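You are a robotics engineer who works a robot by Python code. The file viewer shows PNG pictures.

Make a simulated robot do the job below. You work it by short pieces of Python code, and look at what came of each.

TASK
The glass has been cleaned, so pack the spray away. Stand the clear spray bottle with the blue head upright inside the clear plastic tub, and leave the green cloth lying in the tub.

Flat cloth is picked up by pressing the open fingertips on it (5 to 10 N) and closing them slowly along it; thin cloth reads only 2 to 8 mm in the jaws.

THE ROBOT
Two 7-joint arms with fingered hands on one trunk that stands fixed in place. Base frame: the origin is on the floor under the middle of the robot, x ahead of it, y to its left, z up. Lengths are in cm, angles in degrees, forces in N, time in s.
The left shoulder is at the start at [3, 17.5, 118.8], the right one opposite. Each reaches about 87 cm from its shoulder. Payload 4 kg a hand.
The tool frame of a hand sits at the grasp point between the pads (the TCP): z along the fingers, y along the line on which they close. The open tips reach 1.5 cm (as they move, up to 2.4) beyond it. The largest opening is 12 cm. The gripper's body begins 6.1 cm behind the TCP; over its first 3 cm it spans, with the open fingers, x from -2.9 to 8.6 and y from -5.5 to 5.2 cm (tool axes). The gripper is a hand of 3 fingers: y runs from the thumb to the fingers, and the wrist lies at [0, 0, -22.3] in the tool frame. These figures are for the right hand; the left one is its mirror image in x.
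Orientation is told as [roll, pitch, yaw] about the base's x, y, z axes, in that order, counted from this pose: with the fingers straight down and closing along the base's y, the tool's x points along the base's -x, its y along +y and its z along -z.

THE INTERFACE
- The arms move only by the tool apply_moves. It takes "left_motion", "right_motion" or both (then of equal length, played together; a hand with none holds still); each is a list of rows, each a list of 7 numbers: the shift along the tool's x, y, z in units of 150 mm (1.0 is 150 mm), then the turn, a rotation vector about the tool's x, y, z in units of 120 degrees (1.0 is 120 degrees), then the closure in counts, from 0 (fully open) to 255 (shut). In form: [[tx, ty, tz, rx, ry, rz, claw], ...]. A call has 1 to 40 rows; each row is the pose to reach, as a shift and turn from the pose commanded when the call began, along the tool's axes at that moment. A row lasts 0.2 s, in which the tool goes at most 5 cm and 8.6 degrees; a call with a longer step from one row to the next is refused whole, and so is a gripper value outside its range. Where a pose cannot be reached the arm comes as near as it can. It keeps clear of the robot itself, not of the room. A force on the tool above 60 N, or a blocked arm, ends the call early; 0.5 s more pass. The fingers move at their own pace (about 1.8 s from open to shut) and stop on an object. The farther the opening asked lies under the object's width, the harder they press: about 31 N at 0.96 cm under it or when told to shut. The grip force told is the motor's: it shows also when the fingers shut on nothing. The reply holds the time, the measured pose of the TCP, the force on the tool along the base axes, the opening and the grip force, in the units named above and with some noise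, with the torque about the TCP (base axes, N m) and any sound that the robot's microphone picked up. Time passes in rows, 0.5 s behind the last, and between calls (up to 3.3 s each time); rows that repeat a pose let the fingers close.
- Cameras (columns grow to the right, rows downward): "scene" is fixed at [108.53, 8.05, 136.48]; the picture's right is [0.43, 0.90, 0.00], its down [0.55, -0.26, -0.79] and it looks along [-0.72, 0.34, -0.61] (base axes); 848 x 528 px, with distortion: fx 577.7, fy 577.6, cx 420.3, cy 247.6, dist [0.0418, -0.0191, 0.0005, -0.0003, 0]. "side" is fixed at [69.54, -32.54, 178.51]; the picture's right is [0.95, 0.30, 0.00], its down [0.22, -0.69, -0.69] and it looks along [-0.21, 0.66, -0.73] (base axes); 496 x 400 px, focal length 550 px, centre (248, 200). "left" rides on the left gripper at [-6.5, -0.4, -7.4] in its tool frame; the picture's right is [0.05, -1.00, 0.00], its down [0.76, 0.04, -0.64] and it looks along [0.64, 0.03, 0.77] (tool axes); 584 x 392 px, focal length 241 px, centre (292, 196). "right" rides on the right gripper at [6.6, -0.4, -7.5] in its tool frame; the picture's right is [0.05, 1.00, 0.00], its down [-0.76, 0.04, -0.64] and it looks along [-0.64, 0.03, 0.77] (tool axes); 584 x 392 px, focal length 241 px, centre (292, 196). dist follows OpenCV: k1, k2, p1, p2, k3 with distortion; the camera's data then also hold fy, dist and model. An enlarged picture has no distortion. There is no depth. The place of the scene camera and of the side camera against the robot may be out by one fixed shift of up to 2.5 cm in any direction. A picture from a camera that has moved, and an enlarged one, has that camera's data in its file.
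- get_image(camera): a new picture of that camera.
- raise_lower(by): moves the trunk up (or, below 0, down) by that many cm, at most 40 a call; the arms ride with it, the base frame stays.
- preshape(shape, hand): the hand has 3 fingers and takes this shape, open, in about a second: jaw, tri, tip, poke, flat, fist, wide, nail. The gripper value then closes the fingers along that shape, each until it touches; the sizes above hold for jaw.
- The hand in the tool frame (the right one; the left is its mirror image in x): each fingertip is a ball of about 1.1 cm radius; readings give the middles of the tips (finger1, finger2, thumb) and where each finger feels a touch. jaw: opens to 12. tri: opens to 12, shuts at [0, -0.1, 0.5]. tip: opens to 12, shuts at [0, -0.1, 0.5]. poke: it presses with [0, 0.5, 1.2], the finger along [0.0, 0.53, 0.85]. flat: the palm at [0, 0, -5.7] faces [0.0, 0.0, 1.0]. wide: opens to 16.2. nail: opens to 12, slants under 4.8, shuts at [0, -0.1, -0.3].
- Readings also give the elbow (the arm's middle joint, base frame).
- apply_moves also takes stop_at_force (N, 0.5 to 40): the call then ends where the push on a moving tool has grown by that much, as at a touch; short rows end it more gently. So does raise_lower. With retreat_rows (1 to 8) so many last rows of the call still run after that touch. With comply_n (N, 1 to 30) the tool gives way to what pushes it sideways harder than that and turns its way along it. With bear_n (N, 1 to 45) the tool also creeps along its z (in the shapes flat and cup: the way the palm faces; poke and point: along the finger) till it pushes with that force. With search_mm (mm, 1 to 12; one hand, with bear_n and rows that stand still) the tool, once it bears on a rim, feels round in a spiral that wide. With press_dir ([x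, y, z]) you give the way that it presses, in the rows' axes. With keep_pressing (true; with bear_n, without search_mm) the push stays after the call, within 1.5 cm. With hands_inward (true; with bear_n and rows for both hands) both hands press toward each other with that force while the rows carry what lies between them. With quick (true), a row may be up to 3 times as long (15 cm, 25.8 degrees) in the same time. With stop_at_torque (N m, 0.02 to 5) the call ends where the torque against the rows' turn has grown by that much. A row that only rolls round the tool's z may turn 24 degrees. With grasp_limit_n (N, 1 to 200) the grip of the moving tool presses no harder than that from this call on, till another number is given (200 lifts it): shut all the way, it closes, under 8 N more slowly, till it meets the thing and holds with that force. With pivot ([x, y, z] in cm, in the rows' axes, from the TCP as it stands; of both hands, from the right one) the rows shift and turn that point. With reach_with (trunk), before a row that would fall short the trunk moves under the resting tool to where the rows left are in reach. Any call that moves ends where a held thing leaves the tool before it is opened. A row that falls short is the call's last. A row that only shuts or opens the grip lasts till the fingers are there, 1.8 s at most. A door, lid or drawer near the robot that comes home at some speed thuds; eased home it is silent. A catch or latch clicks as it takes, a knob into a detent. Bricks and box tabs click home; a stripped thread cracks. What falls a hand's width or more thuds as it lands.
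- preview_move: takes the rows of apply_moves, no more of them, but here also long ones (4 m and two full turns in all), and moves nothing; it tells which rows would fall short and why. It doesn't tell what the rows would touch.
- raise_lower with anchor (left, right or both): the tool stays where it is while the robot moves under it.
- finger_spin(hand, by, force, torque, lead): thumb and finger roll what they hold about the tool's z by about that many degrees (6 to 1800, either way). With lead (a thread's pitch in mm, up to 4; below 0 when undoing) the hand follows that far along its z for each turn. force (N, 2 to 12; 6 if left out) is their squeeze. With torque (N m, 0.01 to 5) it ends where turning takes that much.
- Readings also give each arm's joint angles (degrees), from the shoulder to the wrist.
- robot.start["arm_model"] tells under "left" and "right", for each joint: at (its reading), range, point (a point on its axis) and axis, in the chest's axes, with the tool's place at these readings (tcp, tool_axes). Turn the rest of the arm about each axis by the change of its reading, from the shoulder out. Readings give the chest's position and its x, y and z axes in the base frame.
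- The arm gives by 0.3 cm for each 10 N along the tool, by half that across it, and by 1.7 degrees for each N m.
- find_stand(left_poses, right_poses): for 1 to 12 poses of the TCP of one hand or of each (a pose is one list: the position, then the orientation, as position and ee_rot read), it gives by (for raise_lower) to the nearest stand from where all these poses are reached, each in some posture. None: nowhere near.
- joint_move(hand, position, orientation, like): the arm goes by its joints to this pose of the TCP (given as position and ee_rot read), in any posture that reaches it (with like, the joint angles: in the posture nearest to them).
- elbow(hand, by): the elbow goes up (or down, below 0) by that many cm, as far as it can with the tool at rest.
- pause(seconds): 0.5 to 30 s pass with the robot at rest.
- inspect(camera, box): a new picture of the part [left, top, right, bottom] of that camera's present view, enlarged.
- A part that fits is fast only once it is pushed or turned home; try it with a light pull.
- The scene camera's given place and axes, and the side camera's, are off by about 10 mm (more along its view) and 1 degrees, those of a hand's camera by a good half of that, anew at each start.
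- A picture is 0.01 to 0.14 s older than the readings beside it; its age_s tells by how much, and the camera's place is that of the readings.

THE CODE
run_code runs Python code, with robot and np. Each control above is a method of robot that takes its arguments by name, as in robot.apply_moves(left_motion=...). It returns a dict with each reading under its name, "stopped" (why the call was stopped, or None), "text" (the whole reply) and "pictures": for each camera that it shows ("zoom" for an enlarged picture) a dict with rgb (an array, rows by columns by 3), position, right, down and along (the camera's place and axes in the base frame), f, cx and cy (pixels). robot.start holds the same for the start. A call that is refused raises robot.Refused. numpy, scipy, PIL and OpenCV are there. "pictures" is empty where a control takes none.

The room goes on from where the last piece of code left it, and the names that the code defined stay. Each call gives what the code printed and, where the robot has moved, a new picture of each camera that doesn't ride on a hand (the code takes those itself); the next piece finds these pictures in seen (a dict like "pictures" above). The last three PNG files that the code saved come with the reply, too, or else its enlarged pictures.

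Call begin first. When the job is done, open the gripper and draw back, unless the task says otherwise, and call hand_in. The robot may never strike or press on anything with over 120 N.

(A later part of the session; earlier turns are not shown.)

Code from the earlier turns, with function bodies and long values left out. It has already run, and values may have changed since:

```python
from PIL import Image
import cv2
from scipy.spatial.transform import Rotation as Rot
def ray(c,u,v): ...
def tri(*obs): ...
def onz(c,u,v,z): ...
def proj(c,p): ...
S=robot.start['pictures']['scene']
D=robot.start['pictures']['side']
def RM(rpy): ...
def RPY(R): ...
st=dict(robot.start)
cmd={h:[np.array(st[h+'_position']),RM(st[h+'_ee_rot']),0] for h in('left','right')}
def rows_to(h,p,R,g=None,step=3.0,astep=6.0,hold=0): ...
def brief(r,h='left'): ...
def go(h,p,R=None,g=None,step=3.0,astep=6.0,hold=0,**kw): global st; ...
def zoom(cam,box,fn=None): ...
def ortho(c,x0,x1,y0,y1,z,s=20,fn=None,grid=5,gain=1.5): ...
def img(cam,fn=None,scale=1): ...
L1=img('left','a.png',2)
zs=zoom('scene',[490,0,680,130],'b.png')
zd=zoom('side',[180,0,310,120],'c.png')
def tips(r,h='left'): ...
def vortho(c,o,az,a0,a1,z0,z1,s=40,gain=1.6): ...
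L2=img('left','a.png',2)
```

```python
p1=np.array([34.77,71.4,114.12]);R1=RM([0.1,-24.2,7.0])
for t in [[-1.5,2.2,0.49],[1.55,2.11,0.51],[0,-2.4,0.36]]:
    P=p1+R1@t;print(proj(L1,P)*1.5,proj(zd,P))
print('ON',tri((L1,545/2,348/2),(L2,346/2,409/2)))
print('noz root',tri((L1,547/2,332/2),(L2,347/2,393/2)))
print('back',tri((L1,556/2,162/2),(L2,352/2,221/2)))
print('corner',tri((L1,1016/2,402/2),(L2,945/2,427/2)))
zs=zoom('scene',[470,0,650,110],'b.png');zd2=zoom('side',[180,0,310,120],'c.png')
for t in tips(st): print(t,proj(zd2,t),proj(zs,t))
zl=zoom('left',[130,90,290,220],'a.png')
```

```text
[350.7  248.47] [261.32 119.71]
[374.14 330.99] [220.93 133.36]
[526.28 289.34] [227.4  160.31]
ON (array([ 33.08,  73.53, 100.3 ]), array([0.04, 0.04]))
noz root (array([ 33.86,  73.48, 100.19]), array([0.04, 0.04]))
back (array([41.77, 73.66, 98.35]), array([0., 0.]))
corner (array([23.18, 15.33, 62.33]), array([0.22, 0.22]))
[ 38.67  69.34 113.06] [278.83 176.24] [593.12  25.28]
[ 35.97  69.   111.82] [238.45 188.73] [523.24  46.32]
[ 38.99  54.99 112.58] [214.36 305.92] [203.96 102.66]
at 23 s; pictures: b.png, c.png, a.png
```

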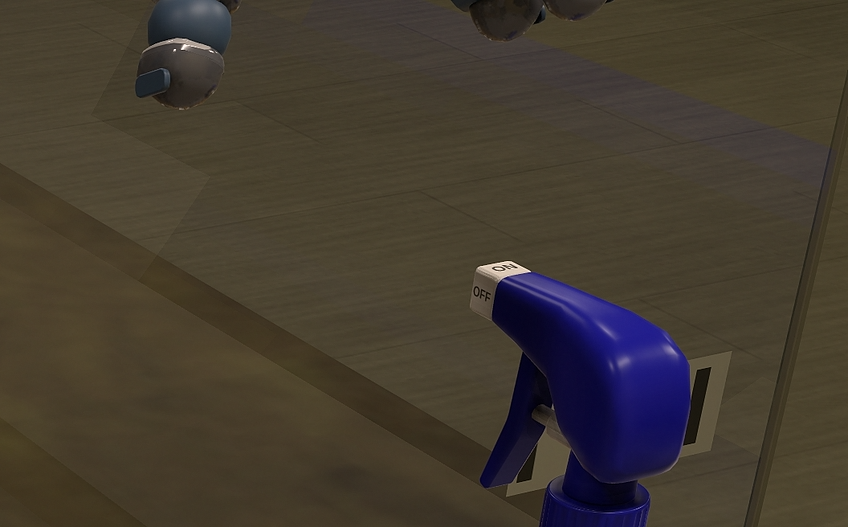

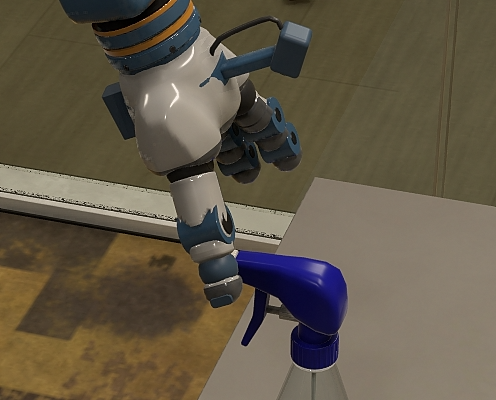

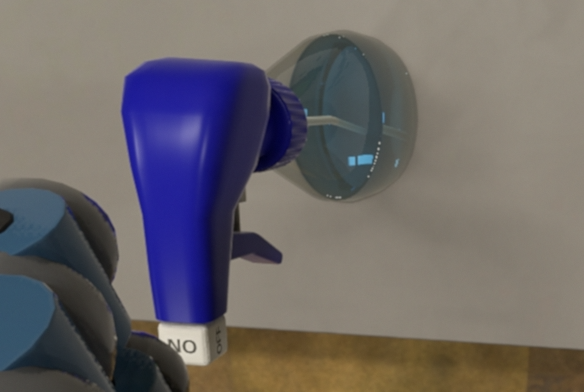

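```python
from scipy.optimize import least_squares
zsB=zs  # scene zoom at pose 2
def corr(c,x):
    B=np.array([c['right'],c['down'],c['along']]).T
    B2=B@Rot.from_rotvec(x[3:6],degrees=True).as_matrix()
    d=dict(c);d['position']=np.array(c['position'])+B@x[:3];d['right'],d['down'],d['along']=B2.T
    return d
p2=np.array([38.03,62.08,112.88]);R2=RM([0.1,-24.2,7.0])
F=[p1+R1@np.array(t) for t in [[-1.5,2.2,0.49],[1.55,2.11,0.51],[0,-2.4,0.36]]]
T2=tips(st); T1=p1+R1@np.array([0,-7.18,.27])
known=[('l',L1,F[0],(354/1.5,248/1.5)),('l',L1,F[1],(370/1.5,320/1.5)),('l',L1,F[2],(494/1.5,283/1.5)),
 ('d',zd,F[0],(265,98)),('d',zd,F[2],(234,141)),('d',zd,T1,(217,182)),('d',zd2,T2[2],(223,289)),
 ('s',zsB,T2[2],(181,73)),('s',zsB,T2[1],(505,6))]
feat={'ON':[('l',L1,(272.5,174)),('l',L2,(173,204.5)),('l',zl,(182,346)),('d',zd,(227,254)),('s',zsB,(504,267))],
 'c1':[('l',L1,(508,201)),('d',D,(139,293)),('s',S,(304,236))],
 'c2':[('l',L1,(32.5,171)),('d',zd,(315,177)),('s',S,(722,124))],
 'trig':[('l',zl,(280,258)),('d',zd,(244,345)),('s',zsB,(484,486))],
 'loop':[('s',S,(603,413)),('d',D,(414,268))],
 't1':[('s',S,(402,314)),('d',D,(290,291))],'t3':[('s',S,(617,463)),('d',D,(439,288))]}
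idx={'l':0,'d':6,'s':12}
def res(x):
    out=[]
    for k,c,P,uv in known:
        cc=corr(c,x[idx[k]:idx[k]+6]);dist=np.linalg.norm(P-cc['position'])
        out+=list((proj(cc,P)-uv)/c['f']*dist/0.15)
    for i,(n,obs) in enumerate(feat.items()):
        P=x[18+3*i:21+3*i]
        for k,c,uv in obs:
            cc=corr(c,x[idx[k]:idx[k]+6]);dist=np.linalg.norm(P-cc['position'])
            out+=list((proj(cc,P)-uv)/c['f']*dist/(0.15 if n in('ON',) else 0.35))
    out+=list(x[:6]/np.array([.6,.6,1.2,.6,.6,.6]))+list(x[6:12]/np.array([1.5,1.5,2,1,1,1]))+list(x[12:18]/np.array([1.5,1.5,2,1,1,1]))
    out.append((x[18+3+2]-x[18+6+2])/0.1)
    return np.array(out)
x0=np.concatenate([np.zeros(18)]+[tri(*[(c,*uv) for k,c,uv in o])[0] for o in feat.values()])
sol=least_squares(res,x0);X=sol.x
print(X[:18].reshape(3,6));print(dict(zip(feat,X[18:].reshape(-1,3))));print(sol.fun)
CL=lambda c:corr(c,X[:6]);CD=lambda c:corr(c,X[6:12]);CS=lambda c:corr(c,X[12:18])
print('back',tri((CL(L1),556/2,162/2),(CL(L2),352/2,221/2)))
print('cap',tri((CS(S),596,112),(CD(D),265,104)))
```

```text
[[ 0.4   0.21 -1.77 -0.17  0.26  0.45]
 [-0.87  0.21  0.56 -0.39  0.21  0.12]
 [ 0.44  0.09  0.67 -0.37  0.14  0.28]]
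{'ON': array([ 33.42,  72.9 , 102.2 ]), 'c1': array([25.77, 24.96, 75.41]), 'c2': array([ 25.25, 126.13,  75.39]), 'trig': array([34.85, 72.35, 94.82]), 'loop': array([81.71, 43.19, 83.45]), 't1': array([58.19, 29.91, 83.21]), 't3': array([87.1 , 40.19, 83.35])}
[-0.97  0.12  0.04 -0.07  1.07 -0.19  0.7   1.16 -0.58  0.16  0.44 -0.98
 -0.82 -0.52  0.07 -1.01 -0.15  1.17  0.54  0.01 -0.04  0.19 -0.41  0.01
 -0.03  0.06  0.16  0.23 -0.35  0.2   0.5  -0.07 -0.66  0.26  0.38 -0.19
  0.02 -0.41  0.19 -0.62 -0.08 -0.01  0.01  0.15 -0.03 -0.1   0.35 -0.44
 -0.03  0.58  0.42 -0.54  0.    0.68 -0.37  0.46  0.02 -0.62  0.67  0.34
 -1.47 -0.29  0.43  0.75 -0.58  0.14  0.28 -0.39  0.21  0.12  0.29  0.06
  0.33 -0.37  0.14  0.28  0.14]
back (array([ 42.07,  73.06, 100.03]), array([0.03, 0.03]))
cap (array([39.98, 73.29, 95.06]), array([0.12, 0.12]))
at 23 s; pictures: none, as the robot has not moved
```

```python
zdd=zoom('side',[225,65,295,125])
AX=np.array([40.05,73.1])
a=vortho(CD(zdd),AX+[0,-1.4],2,-9,5,90,105,s=42);b=vortho(CS(zsB),AX+[0,-1.4],2,-9,5,90,105,s=42);c=vortho(CL(zl),AX+[0,-1.4],2,-9,5,90,105,s=42,gain=1.2)
Image.fromarray(np.hstack([a,b])).save('a.png')
Image.fromarray(np.hstack([ortho(CL(L1),31,45,68,78,101.5,s=45,grid=1,gain=1.2),ortho(CL(zl),31,45,68,78,101.5,s=45,grid=1,gain=1.2)])).save('b.png')
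```

```text
at 23 s; pictures: a.png, b.png
```

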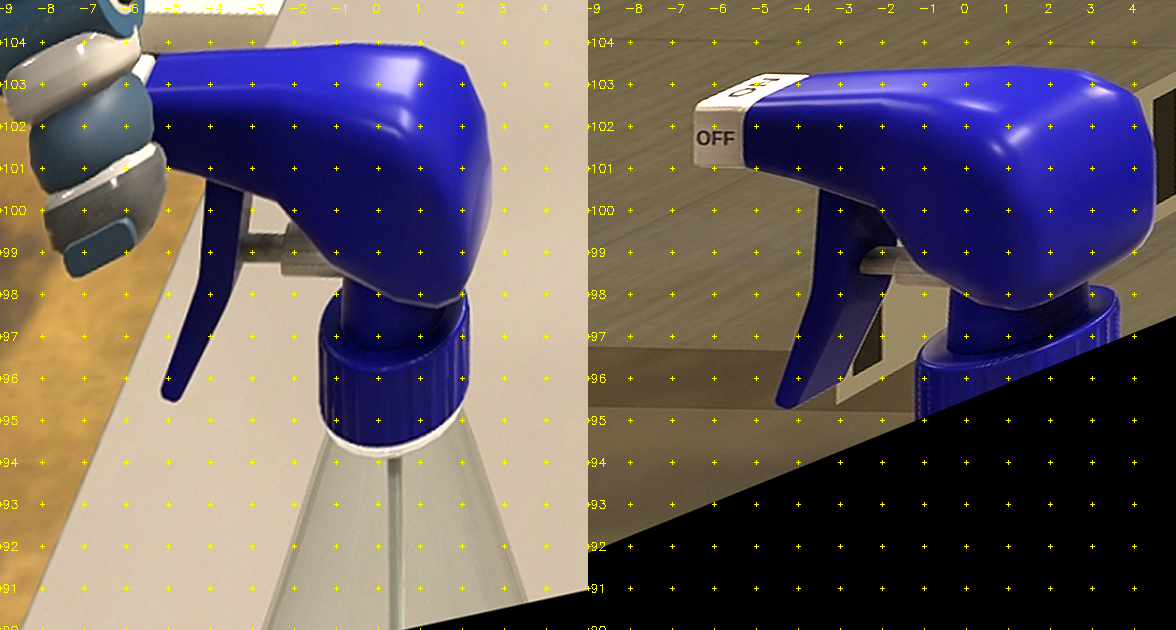

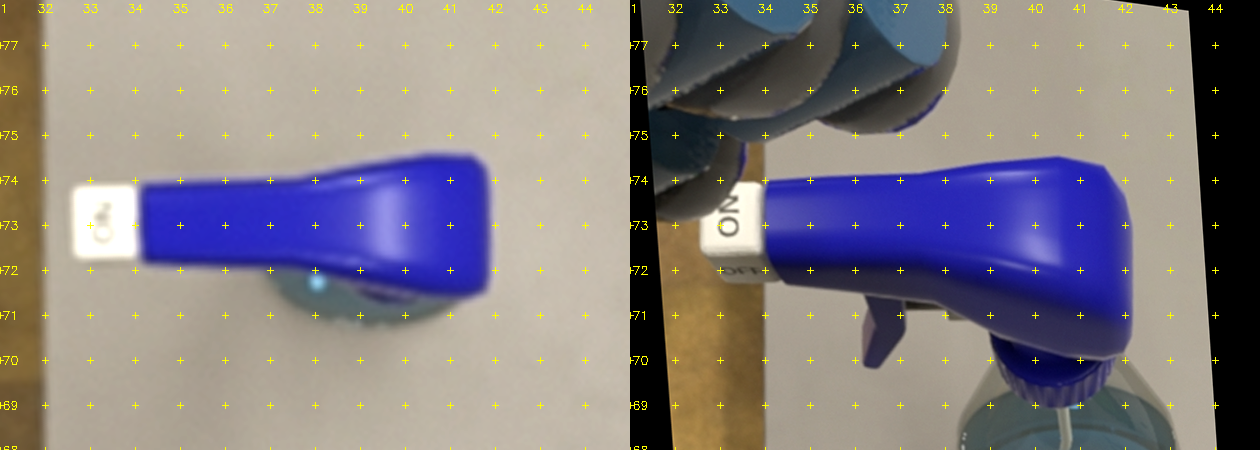

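```python
RG=RM([12,-6,0]); PG=np.array([39.5,73.1,100.8])
def Rz(a): return Rot.from_euler('z',a,degrees=True).as_matrix()
RP=Rz(-98)@RG
print(RPY(RP))
print(robot.find_stand(left_poses=[list(PG)+list(RPY(RG)),list(PG+[0,0,12])+list(RPY(RG)),[66,36,113]+list(RPY(RP)),[66,36,101]+list(RPY(RP))])['text'])
print(robot.preview_move(left_motion=rows_to('left',PG+[-0.8,-1.6,8],RG))['text'])
go('left',[38.5,70,113],RG)
go('left',PG-RG[:,2]*6,RG,g=70,hold=3)
L3=img('left','a.png',2)
zoom('side',[205,20,325,125],'b.png');zoom('scene',[500,0,680,130],'c.png');
```

```text
[ 12.  -6. -98.]
by: None
every row is in reach
left fingertips at the last pose, as now bent (base frame): [[40.0, 78.6, 110.0], [37.1, 78.6, 109.7], [38.9, 64.5, 107.1]]
t 24.4 stopped None | pos [38.73, 70.05, 112.97] rot [11.8, -5.9, 0.2] F [0.7, 0.0, 0.6] T [-0.03, 0.02, -0.01] w 11.95 gf 0.1 q [42.2, 38.1, -18.3, 60.6, -2.6, 53.2, 36.9] elbow [19.37, 41.2, 143.89]
t 25.8 stopped None | pos [38.62, 71.86, 106.86] rot [12.1, -5.9, 0.0] F [0.2, 0.3, 0.0] T [0.02, 0.02, -0.01] w 8.36 gf 0.0 q [45.8, 45.7, -17.3, 56.5, -0.8, 48.8, 35.3] elbow [20.4, 43.03, 139.72]
at 26 s; pictures: scene, side, a.png, b.png, c.png
```

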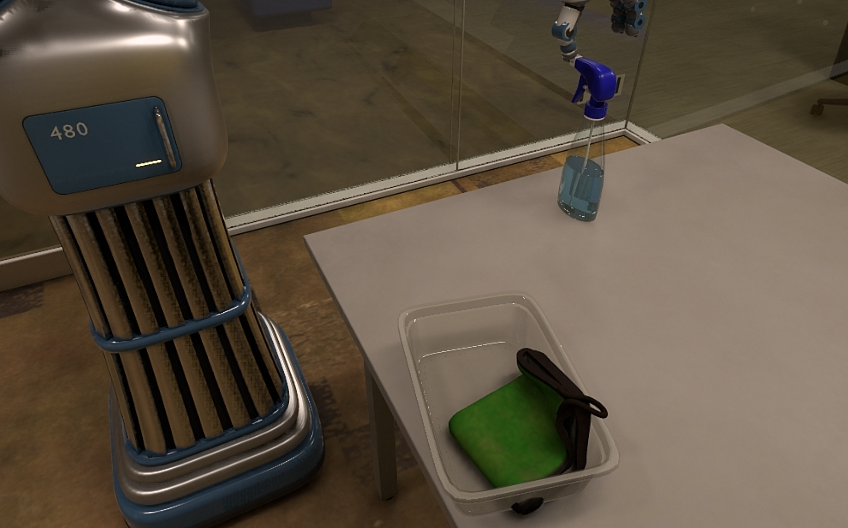

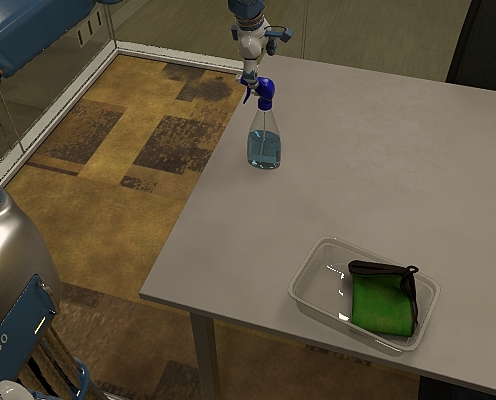

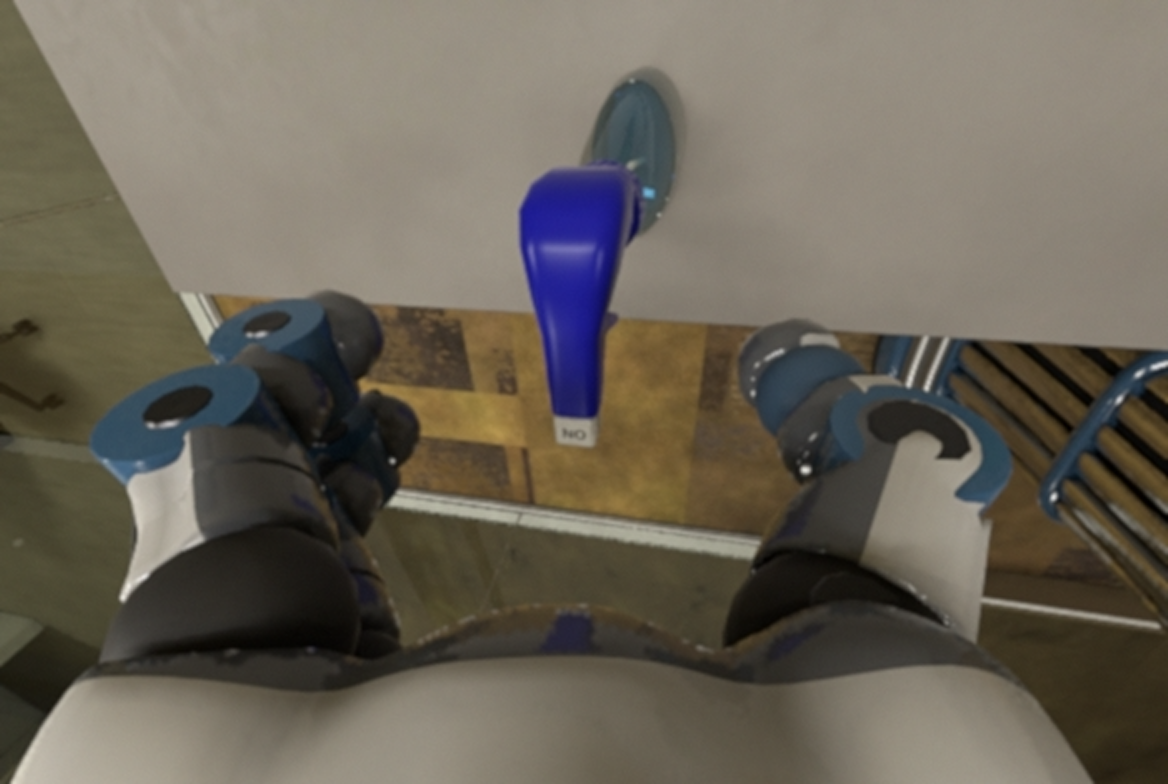

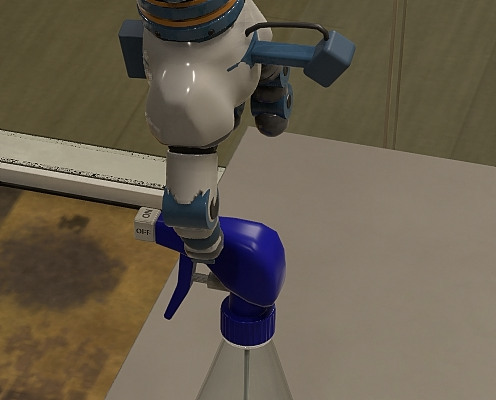

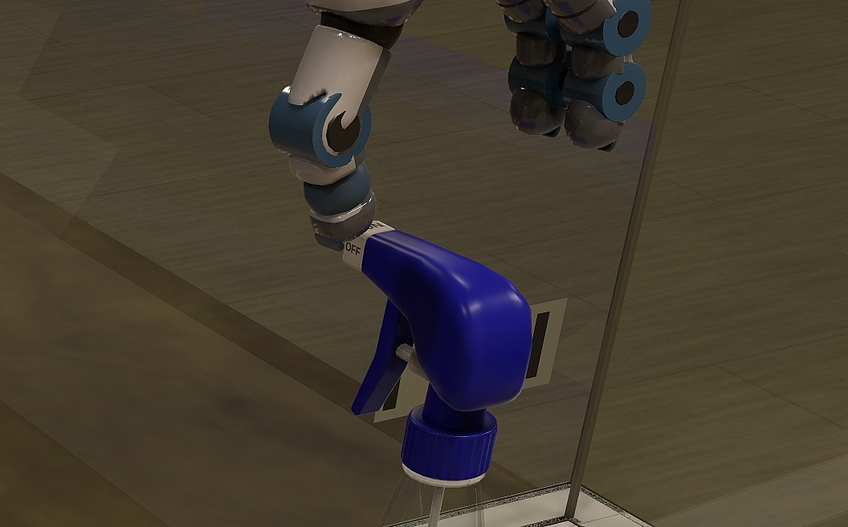

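```python
print('ON',onz(CL(L3),574/2,433/2,102.2))
for p,R in [(PG,RG),(PG+[0,0,12],RG),([66,36,113],RP),([66,36,101],RP)]:
    print(p,robot.find_stand(left_poses=[list(map(float,p))+list(RPY(R))])['text'])
    print('   ',robot.preview_move(left_motion=rows_to('left',p,R,step=4,astep=8))['text'])
zs=zoom('scene',[380,270,640,528]);zd=zoom('side',[275,220,455,365])
a=ortho(CS(zs),54,92,19,50,75.7);b=ortho(CD(zd),54,92,19,50,75.7)
Image.fromarray(np.hstack([a,b])).save('a.png')
a=ortho(CS(zs),54,92,19,50,83.3);b=ortho(CD(zd),54,92,19,50,83.3)
Image.fromarray(np.hstack([a,b])).save('b.png')
```

```text
ON [ 33.49  72.95 102.2 ]
[ 39.5  73.1 100.8] by: None
    every row is in reach
left fingertips at the last pose, as now bent (base frame): [[40.9, 78.2, 101.4], [38.0, 78.3, 101.1], [39.7, 67.9, 99.3]]
[ 39.5  73.1 112.8] by: None
    every row is in reach
left fingertips at the last pose, as now bent (base frame): [[41.0, 78.3, 113.4], [38.0, 78.3, 113.1], [39.7, 67.9, 111.3]]
[66, 36, 113] by: None
    every row is in reach
left fingertips at the last pose, as now bent (base frame): [[70.9, 33.8, 113.7], [71.3, 36.7, 113.3], [60.9, 36.5, 111.5]]
[66, 36, 101] by: None
    every row is in reach
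left fingertips at the last pose, as now bent (base frame): [[70.9, 33.8, 101.7], [71.3, 36.7, 101.3], [60.9, 36.5, 99.5]]
at 26 s; pictures: scene, side, a.png, b.png
```

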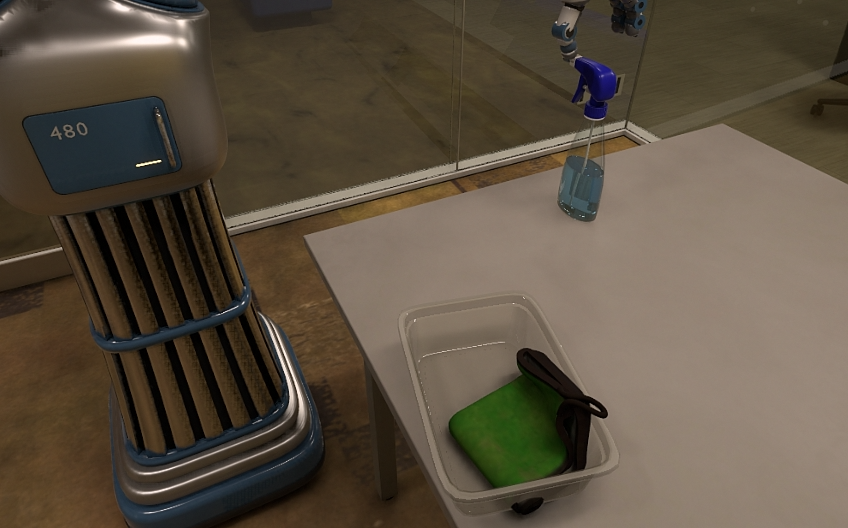

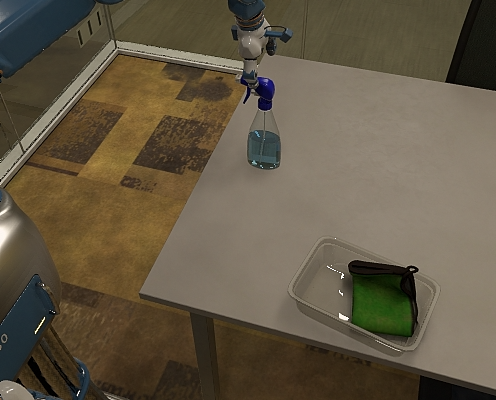

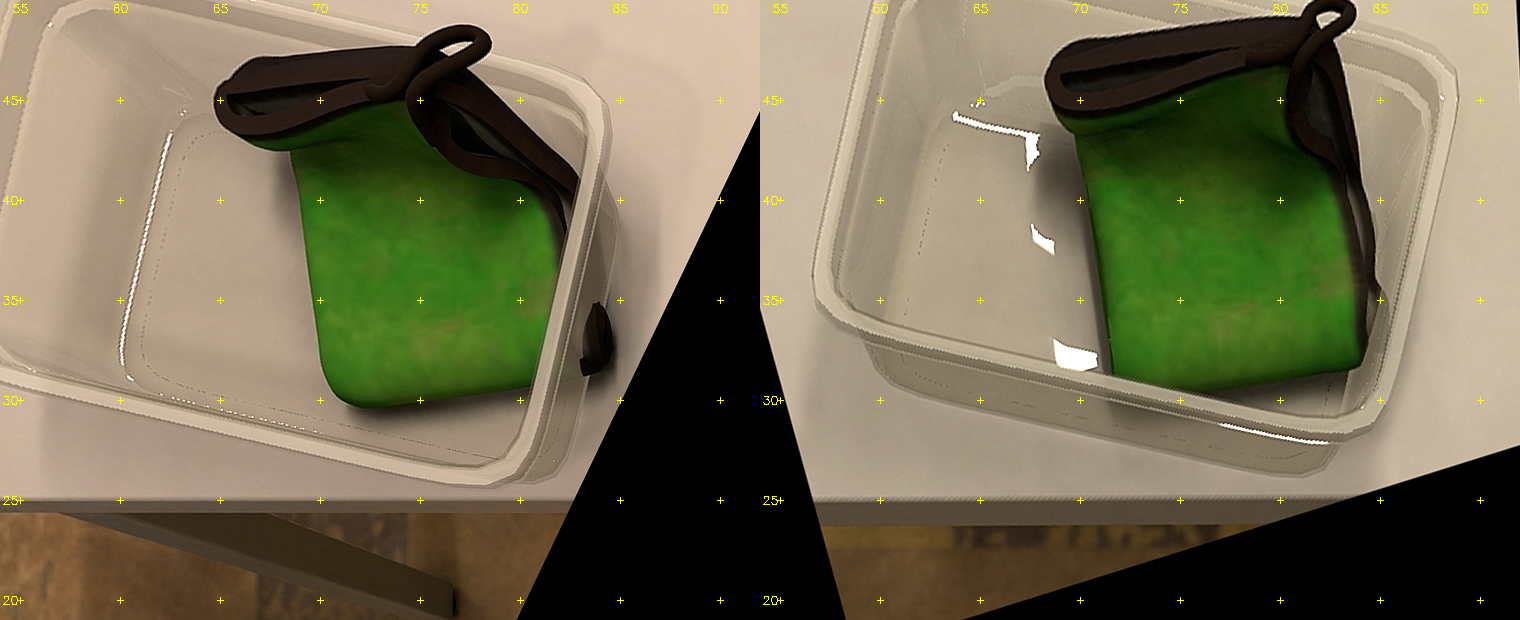

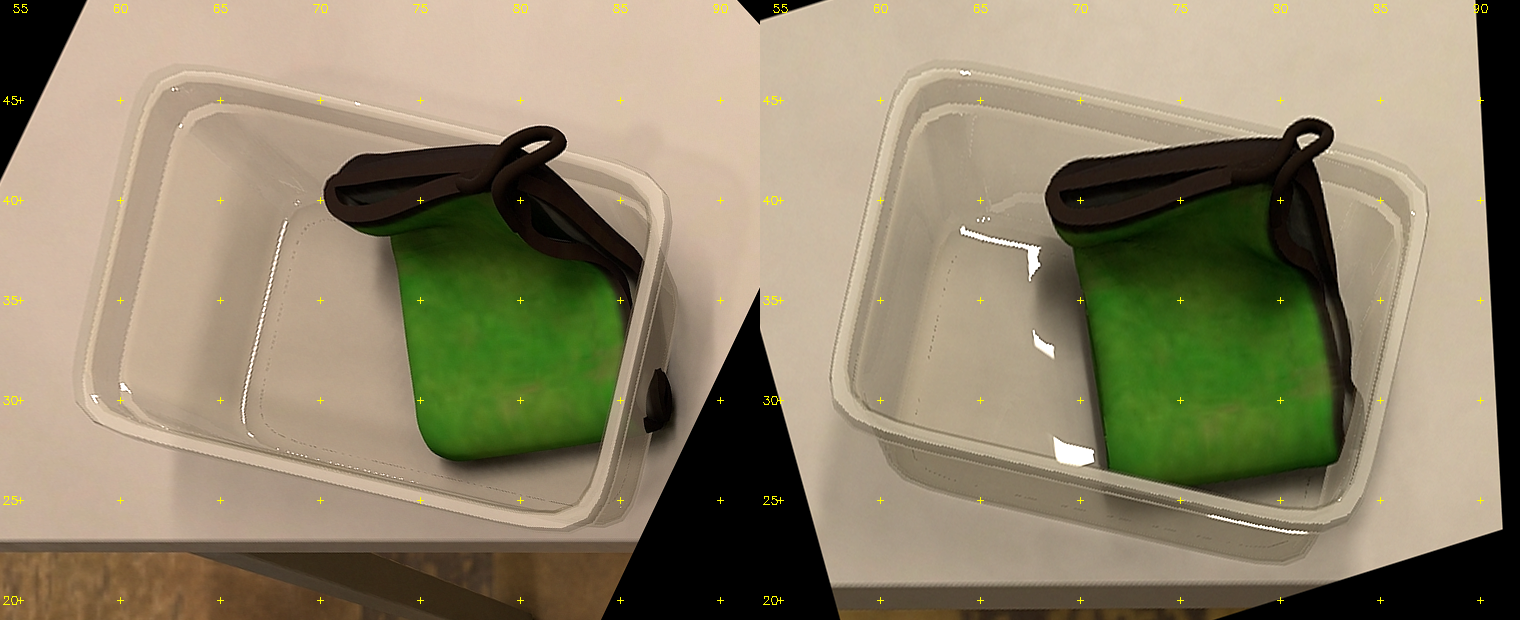

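```python
PG=np.array([39.6,73.1,100.8])
go('left',PG,RG,g=70,step=1.0,hold=1,stop_at_force=4)
go('left',PG,RG,g=140,hold=2)
print(np.array(tips(st)))
L4=img('left','a.png',2)
zoom('side',[215,40,315,125],'b.png');zoom('scene',[520,20,670,130],'c.png');
```

```text
t 28.8 stopped None | pos [39.77, 72.94, 100.62] rot [12.1, -5.9, 0.0] F [0.4, 0.0, -0.1] T [0.0, 0.02, 0.0] w 8.64 gf 0.1 q [48.7, 55.6, -16.3, 47.3, 0.5, 47.9, 35.0] elbow [21.57, 44.47, 133.89]
t 29.9 stopped None | pos [39.59, 73.17, 100.75] rot [12.1, -5.9, 0.0] F [0.0, 0.1, -0.2] T [0.01, -0.02, 0.03] w 5.33 gf 0.0 q [49.0, 55.4, -16.2, 47.3, 0.6, 47.9, 34.7] elbow [21.75, 44.51, 134.29]
[[ 41.04  76.87 101.23]
 [ 38.1   76.89 100.94]
 [ 39.7   69.55  99.66]]
at 30 s; pictures: scene, side, a.png, b.png, c.png
```

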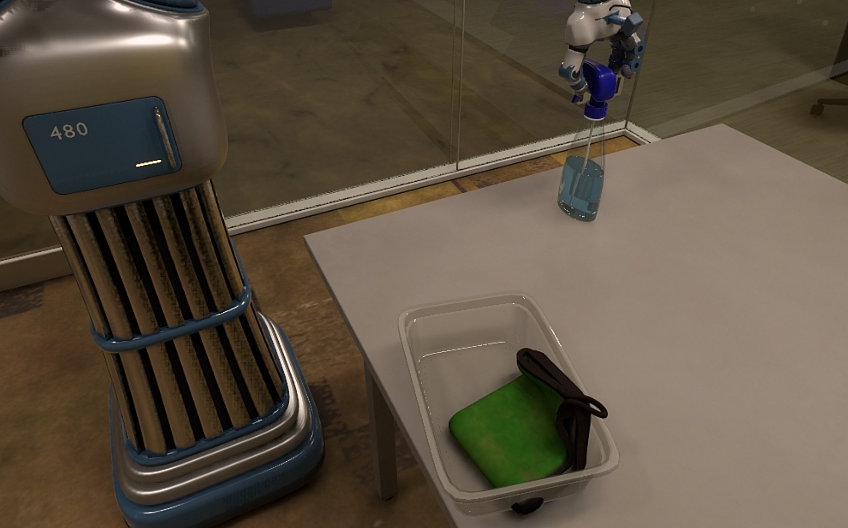

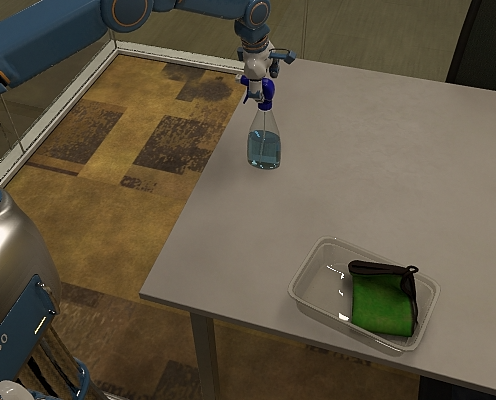

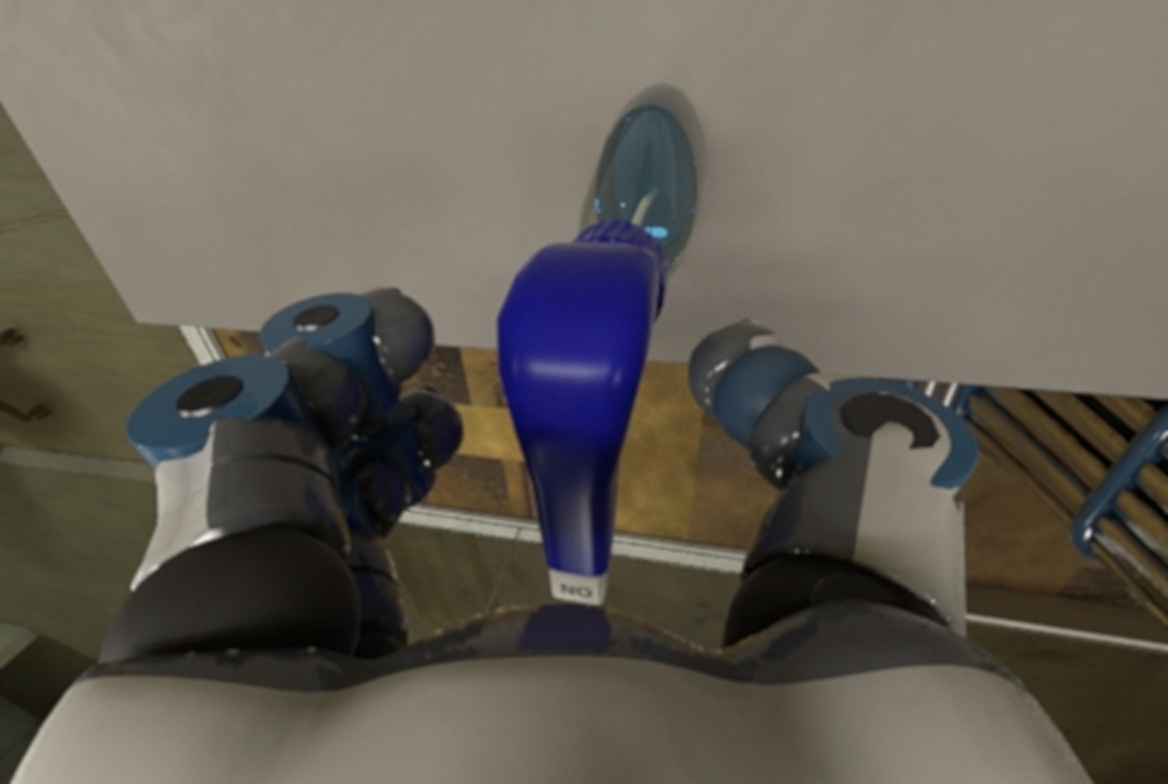

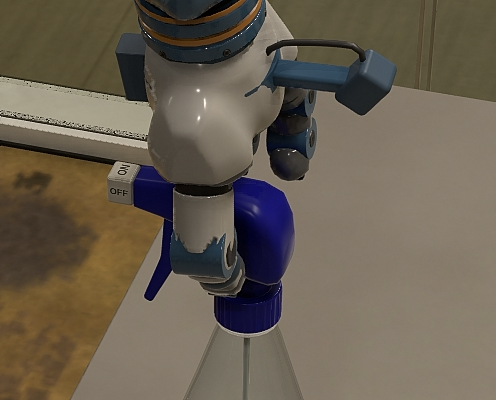

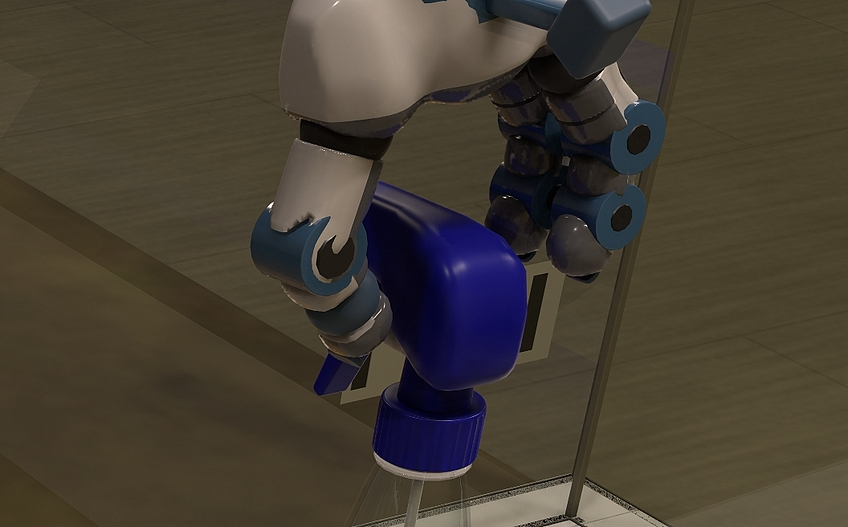

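```python
go('left',[39.6,72.95,100.7],RG,g=160,hold=1)
r=robot.apply_moves(left_motion=[[0,0,0,0,0,0,g] for g in (170,178,186,194,202,210,225,255,255,255)],grasp_limit_n=20); st=r; cmd['left'][2]=255
print(r['text'])
L5=img('left','a.png',2)
zoom('side',[205,40,335,180],'b.png');zoom('scene',[500,20,690,230],'c.png');
```

```text
t 30.9 stopped None | pos [39.47, 73.02, 100.72] rot [12.1, -5.9, 0.0] F [-0.1, 0.4, -0.5] T [-0.01, -0.01, 0.03] w 4.48 gf 0.1 q [48.8, 55.1, -16.3, 48.3, 0.5, 47.4, 34.8] elbow [21.79, 44.48, 134.19]
clock: 34.0
left_position: [39.48, 73.07, 100.75]
left_ee_rot: [12.0, -5.9, 0.0]
left_ft_force: [-0.3, 0.7, 0.3]
left_mean force: [-0.31, -0.07, 0.03]
left_torque: [-0.06, 0.03, -0.01]
left_width: 2.81
left_grasp_force: 19.7
left_shape: jaw
left_fingertips: [[-1.52, 2.32, 0.41], [1.5, 2.12, 0.38], [0.0, -2.34, 0.16]]
left_touch: [[-1.56, 1.53, 0.26], [1.41, 1.29, 0.24], [-0.16, -1.38, 0.44]]
left_joint angles: [48.8, 55.2, -16.3, 47.9, 0.6, 47.7, 34.7]
left_elbow: [21.41, 44.22, 134.13]
right_position: [35.76, -20.18, 110.1]
right_ee_rot: [-0.1, -0.1, -0.1]
right_ft_force: [-0.1, -0.4, 0.1]
right_mean force: [0.07, 0.06, -0.09]
right_torque: [-0.04, 0.04, 0.01]
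right_width: 12.01
right_grasp_force: 0.0
right_shape: jaw
right_fingertips: [[1.56, 6.96, 0.5], [-1.49, 6.98, 0.47], [0.04, -7.22, 0.28]]
right_joint angles: [10.2, 18.3, 10.2, 130.6, -39.9, 38.1, -57.2]
right_elbow: [16.57, -29.5, 154.86]
left joints allow a turn about the tool's z of: [230.0, -150.0]
trunk travel left (down, up): [-33.0, 21.0]
chest position: [0.0, 0.01, 126.78]
chest axes: [[1.0, 0.0, -0.0003], [0.0, 1.0, -0.0002], [0.0003, 0.0002, 1.0]]
at 34 s; pictures: scene, side, a.png, b.png, c.png
```

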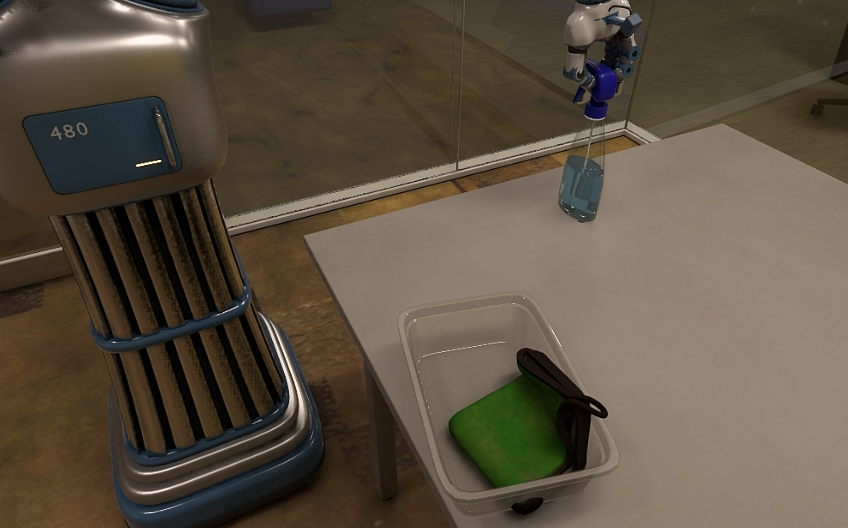

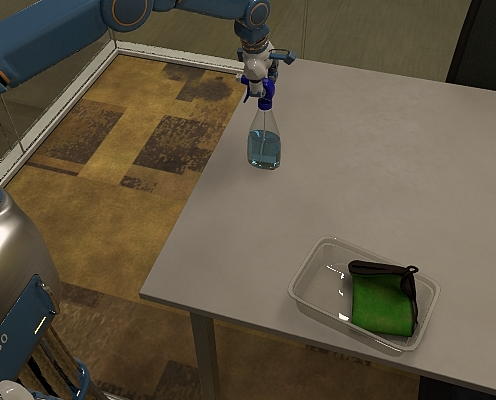

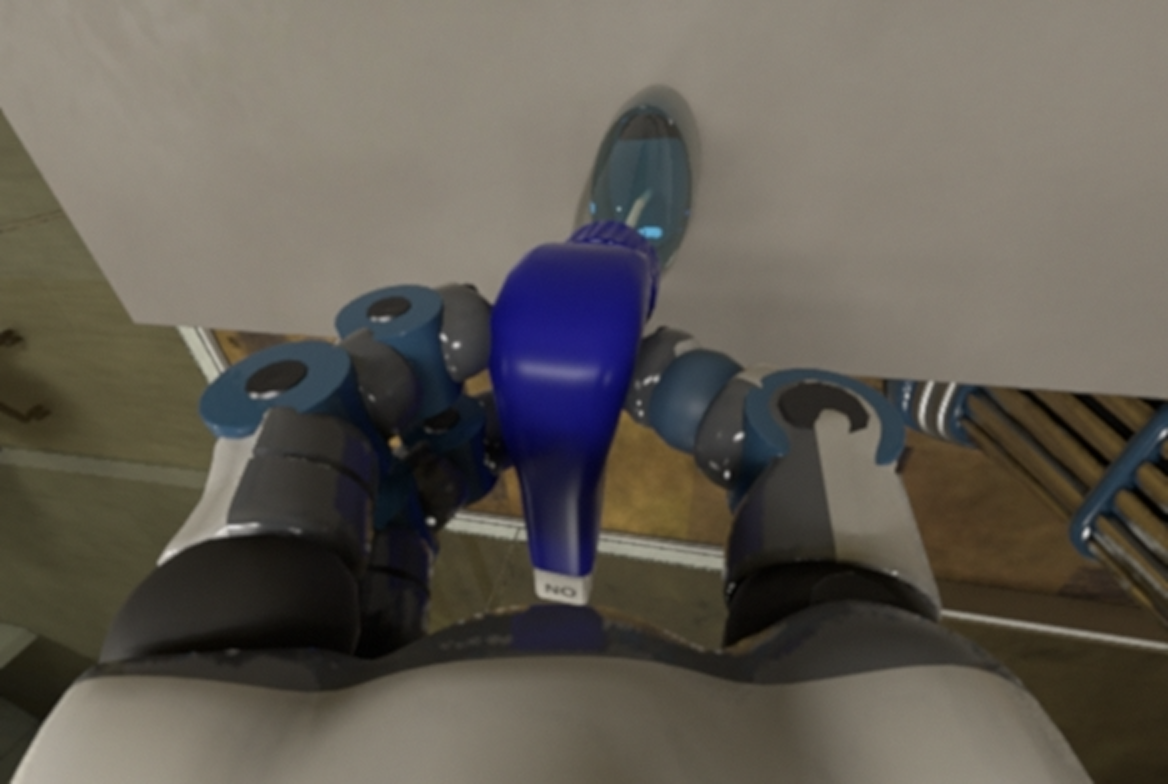

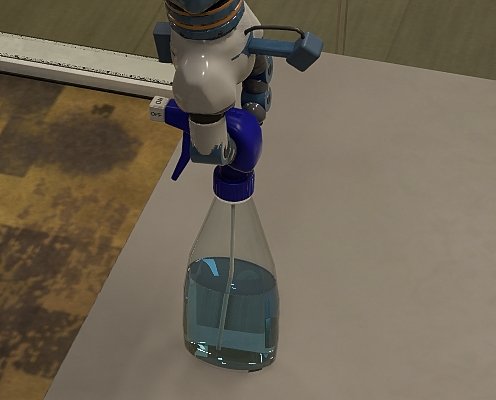

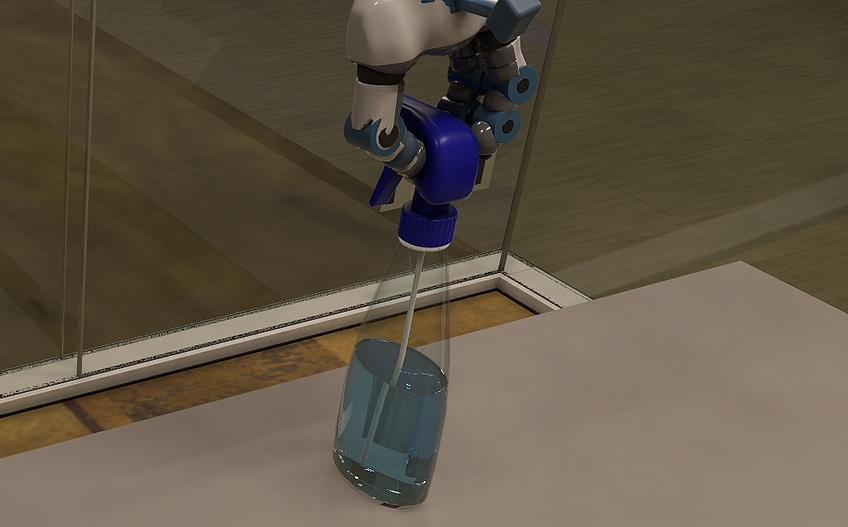

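```python
PG=np.array([39.48,73.05,100.73])
r=go('left',PG+[0,0,2],RG,step=0.4,hold=5)
print({k:v for k,v in r.items() if k in('left_mean force','left_touch','left_fingertips')})
L6=img('left','a.png',2)
zoom('side',[205,40,335,180],'b.png');zoom('scene',[500,20,690,230],'c.png');
```

```text
t 36.7 stopped None | pos [39.39, 73.12, 102.8] rot [11.8, -6.4, 0.1] F [0.5, -0.7, -4.1] T [0.01, -0.01, 0.0] w 2.74 gf 20.2 q [48.6, 53.2, -16.1, 48.2, 0.7, 49.4, 34.4] elbow [21.24, 44.58, 135.56]
{'left_mean force': [-0.1, 0.07, -4.03], 'left_fingertips': [[-1.47, 2.26, 0.4], [1.54, 2.01, 0.28], [-0.02, -2.34, 0.12]], 'left_touch': [[-1.51, 1.56, 0.37], [1.35, 1.14, 0.16], [-0.22, -1.46, 0.45]]}
at 37 s; pictures: scene, side, a.png, b.png, c.png
```

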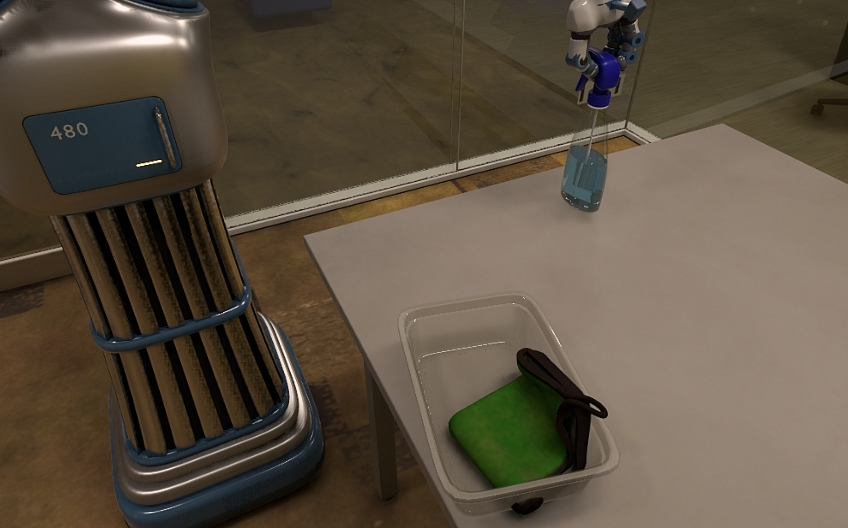

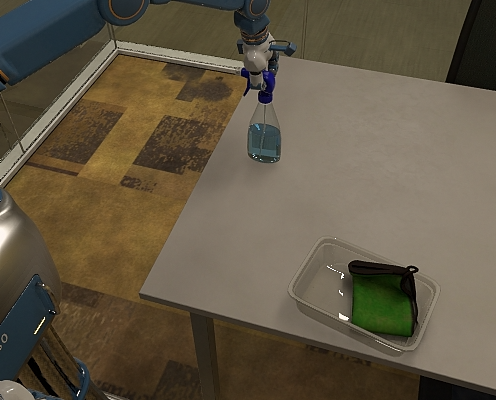

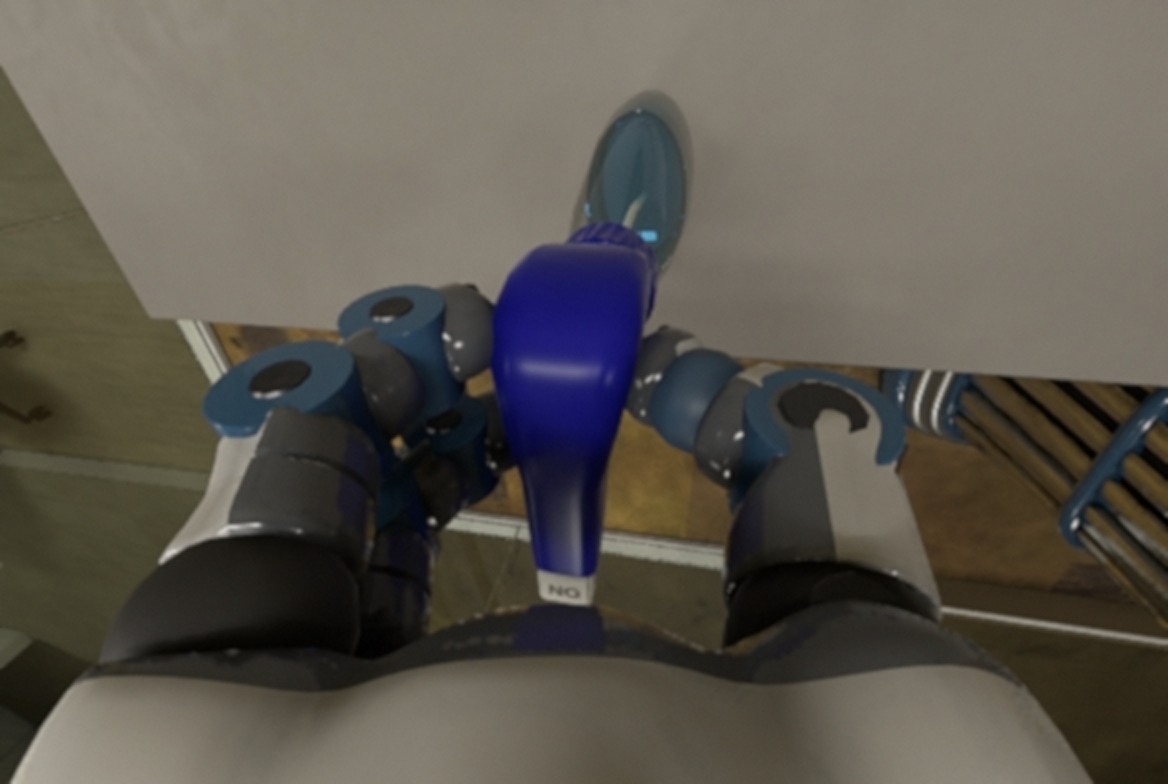

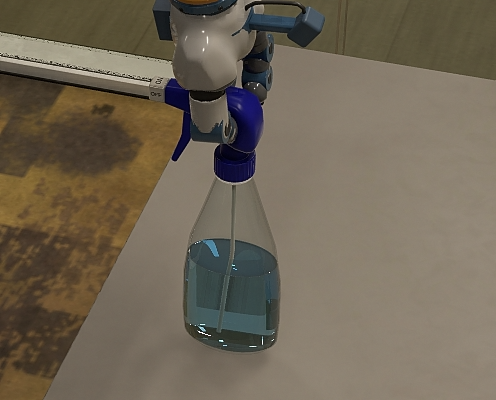

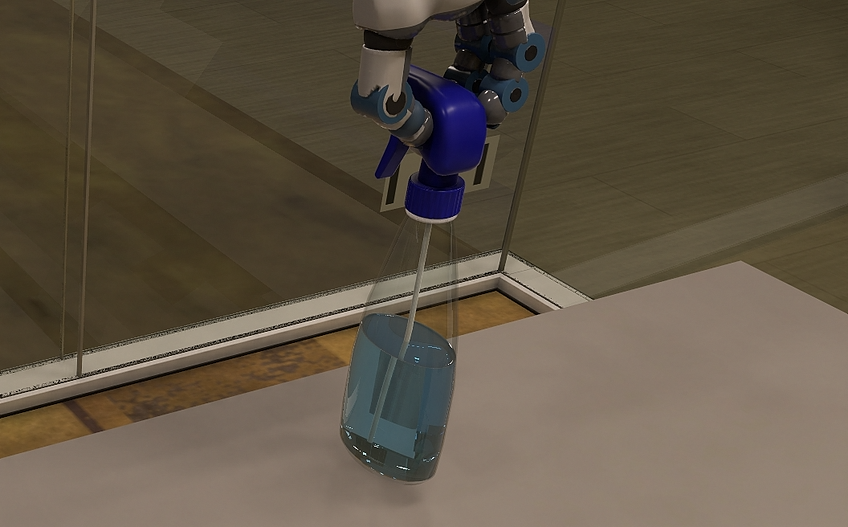

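```python
def smooth(h,p,R,n,hold=0,g=None,preview=False,**kw):
    global st
    p0,Rc,g0=cmd[h]; g=g0 if g is None else g
    d=Rc.T@(np.array(p,float)-p0); rv=Rot.from_matrix(Rc.T@R).as_rotvec(degrees=True)
    ss=[0.5-0.5*np.cos(np.pi*i/n) for i in range(1,n+1)]+[1]*hold
    rows=[list(d/15*s)+list(rv/120*s)+[g] for s in ss]
    pv=robot.preview_move(**{h+'_motion':rows})['text']
    if not pv.startswith('every row'): print(pv); return None
    r=robot.apply_moves(**{h+'_motion':rows},**kw); st=r
    cmd[h]=[np.array(r[h+'_position']),RM(r[h+'_ee_rot']),g]; brief(r,h); print('   mean',r.get(h+'_mean force'),r.get(h+'_touch')); return r
r=smooth('left',PG+[0,0,12.5],RG,14,hold=3)
assert r and r['stopped'] is None and r['left_mean force'][2]<-3
RP=Rz(-95)@RG
r=smooth('left',[65.9,36.7,113.2],RP,36,hold=4)
L7=img('left','a.png',2)
zd=zoom('side',[260,130,450,365],'b.png');zs=zoom('scene',[330,130,660,528],'c.png');
```

```text
t 40.2 stopped None | pos [39.62, 73.03, 113.26] rot [11.9, -6.0, -0.2] F [-0.7, -1.1, -4.1] T [0.0, 0.01, -0.01] w 2.7 gf 20.2 q [45.8, 45.0, -17.4, 45.4, -0.5, 60.7, 34.5] elbow [20.47, 42.59, 140.17]
   mean [-0.25, -0.12, -4.37] [[-1.45, 1.53, 0.24], [1.34, 1.25, 0.29], [-0.12, -1.46, 0.42]]
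t 48.8 stopped None | pos [65.88, 36.68, 113.16] rot [11.9, -6.1, -95.0] F [0.2, 0.1, -4.6] T [0.03, 0.03, -0.01] w 2.72 gf 19.9 q [18.9, 57.9, 6.3, 37.8, -15.3, 70.2, -19.1] elbow [31.58, 31.13, 137.36]
   mean [0.13, 0.25, -4.07] [[-1.56, 1.47, 0.28], [1.36, 1.11, 0.19], [-0.27, -1.44, 0.36]]
at 49 s; pictures: scene, side, a.png, b.png, c.png
```

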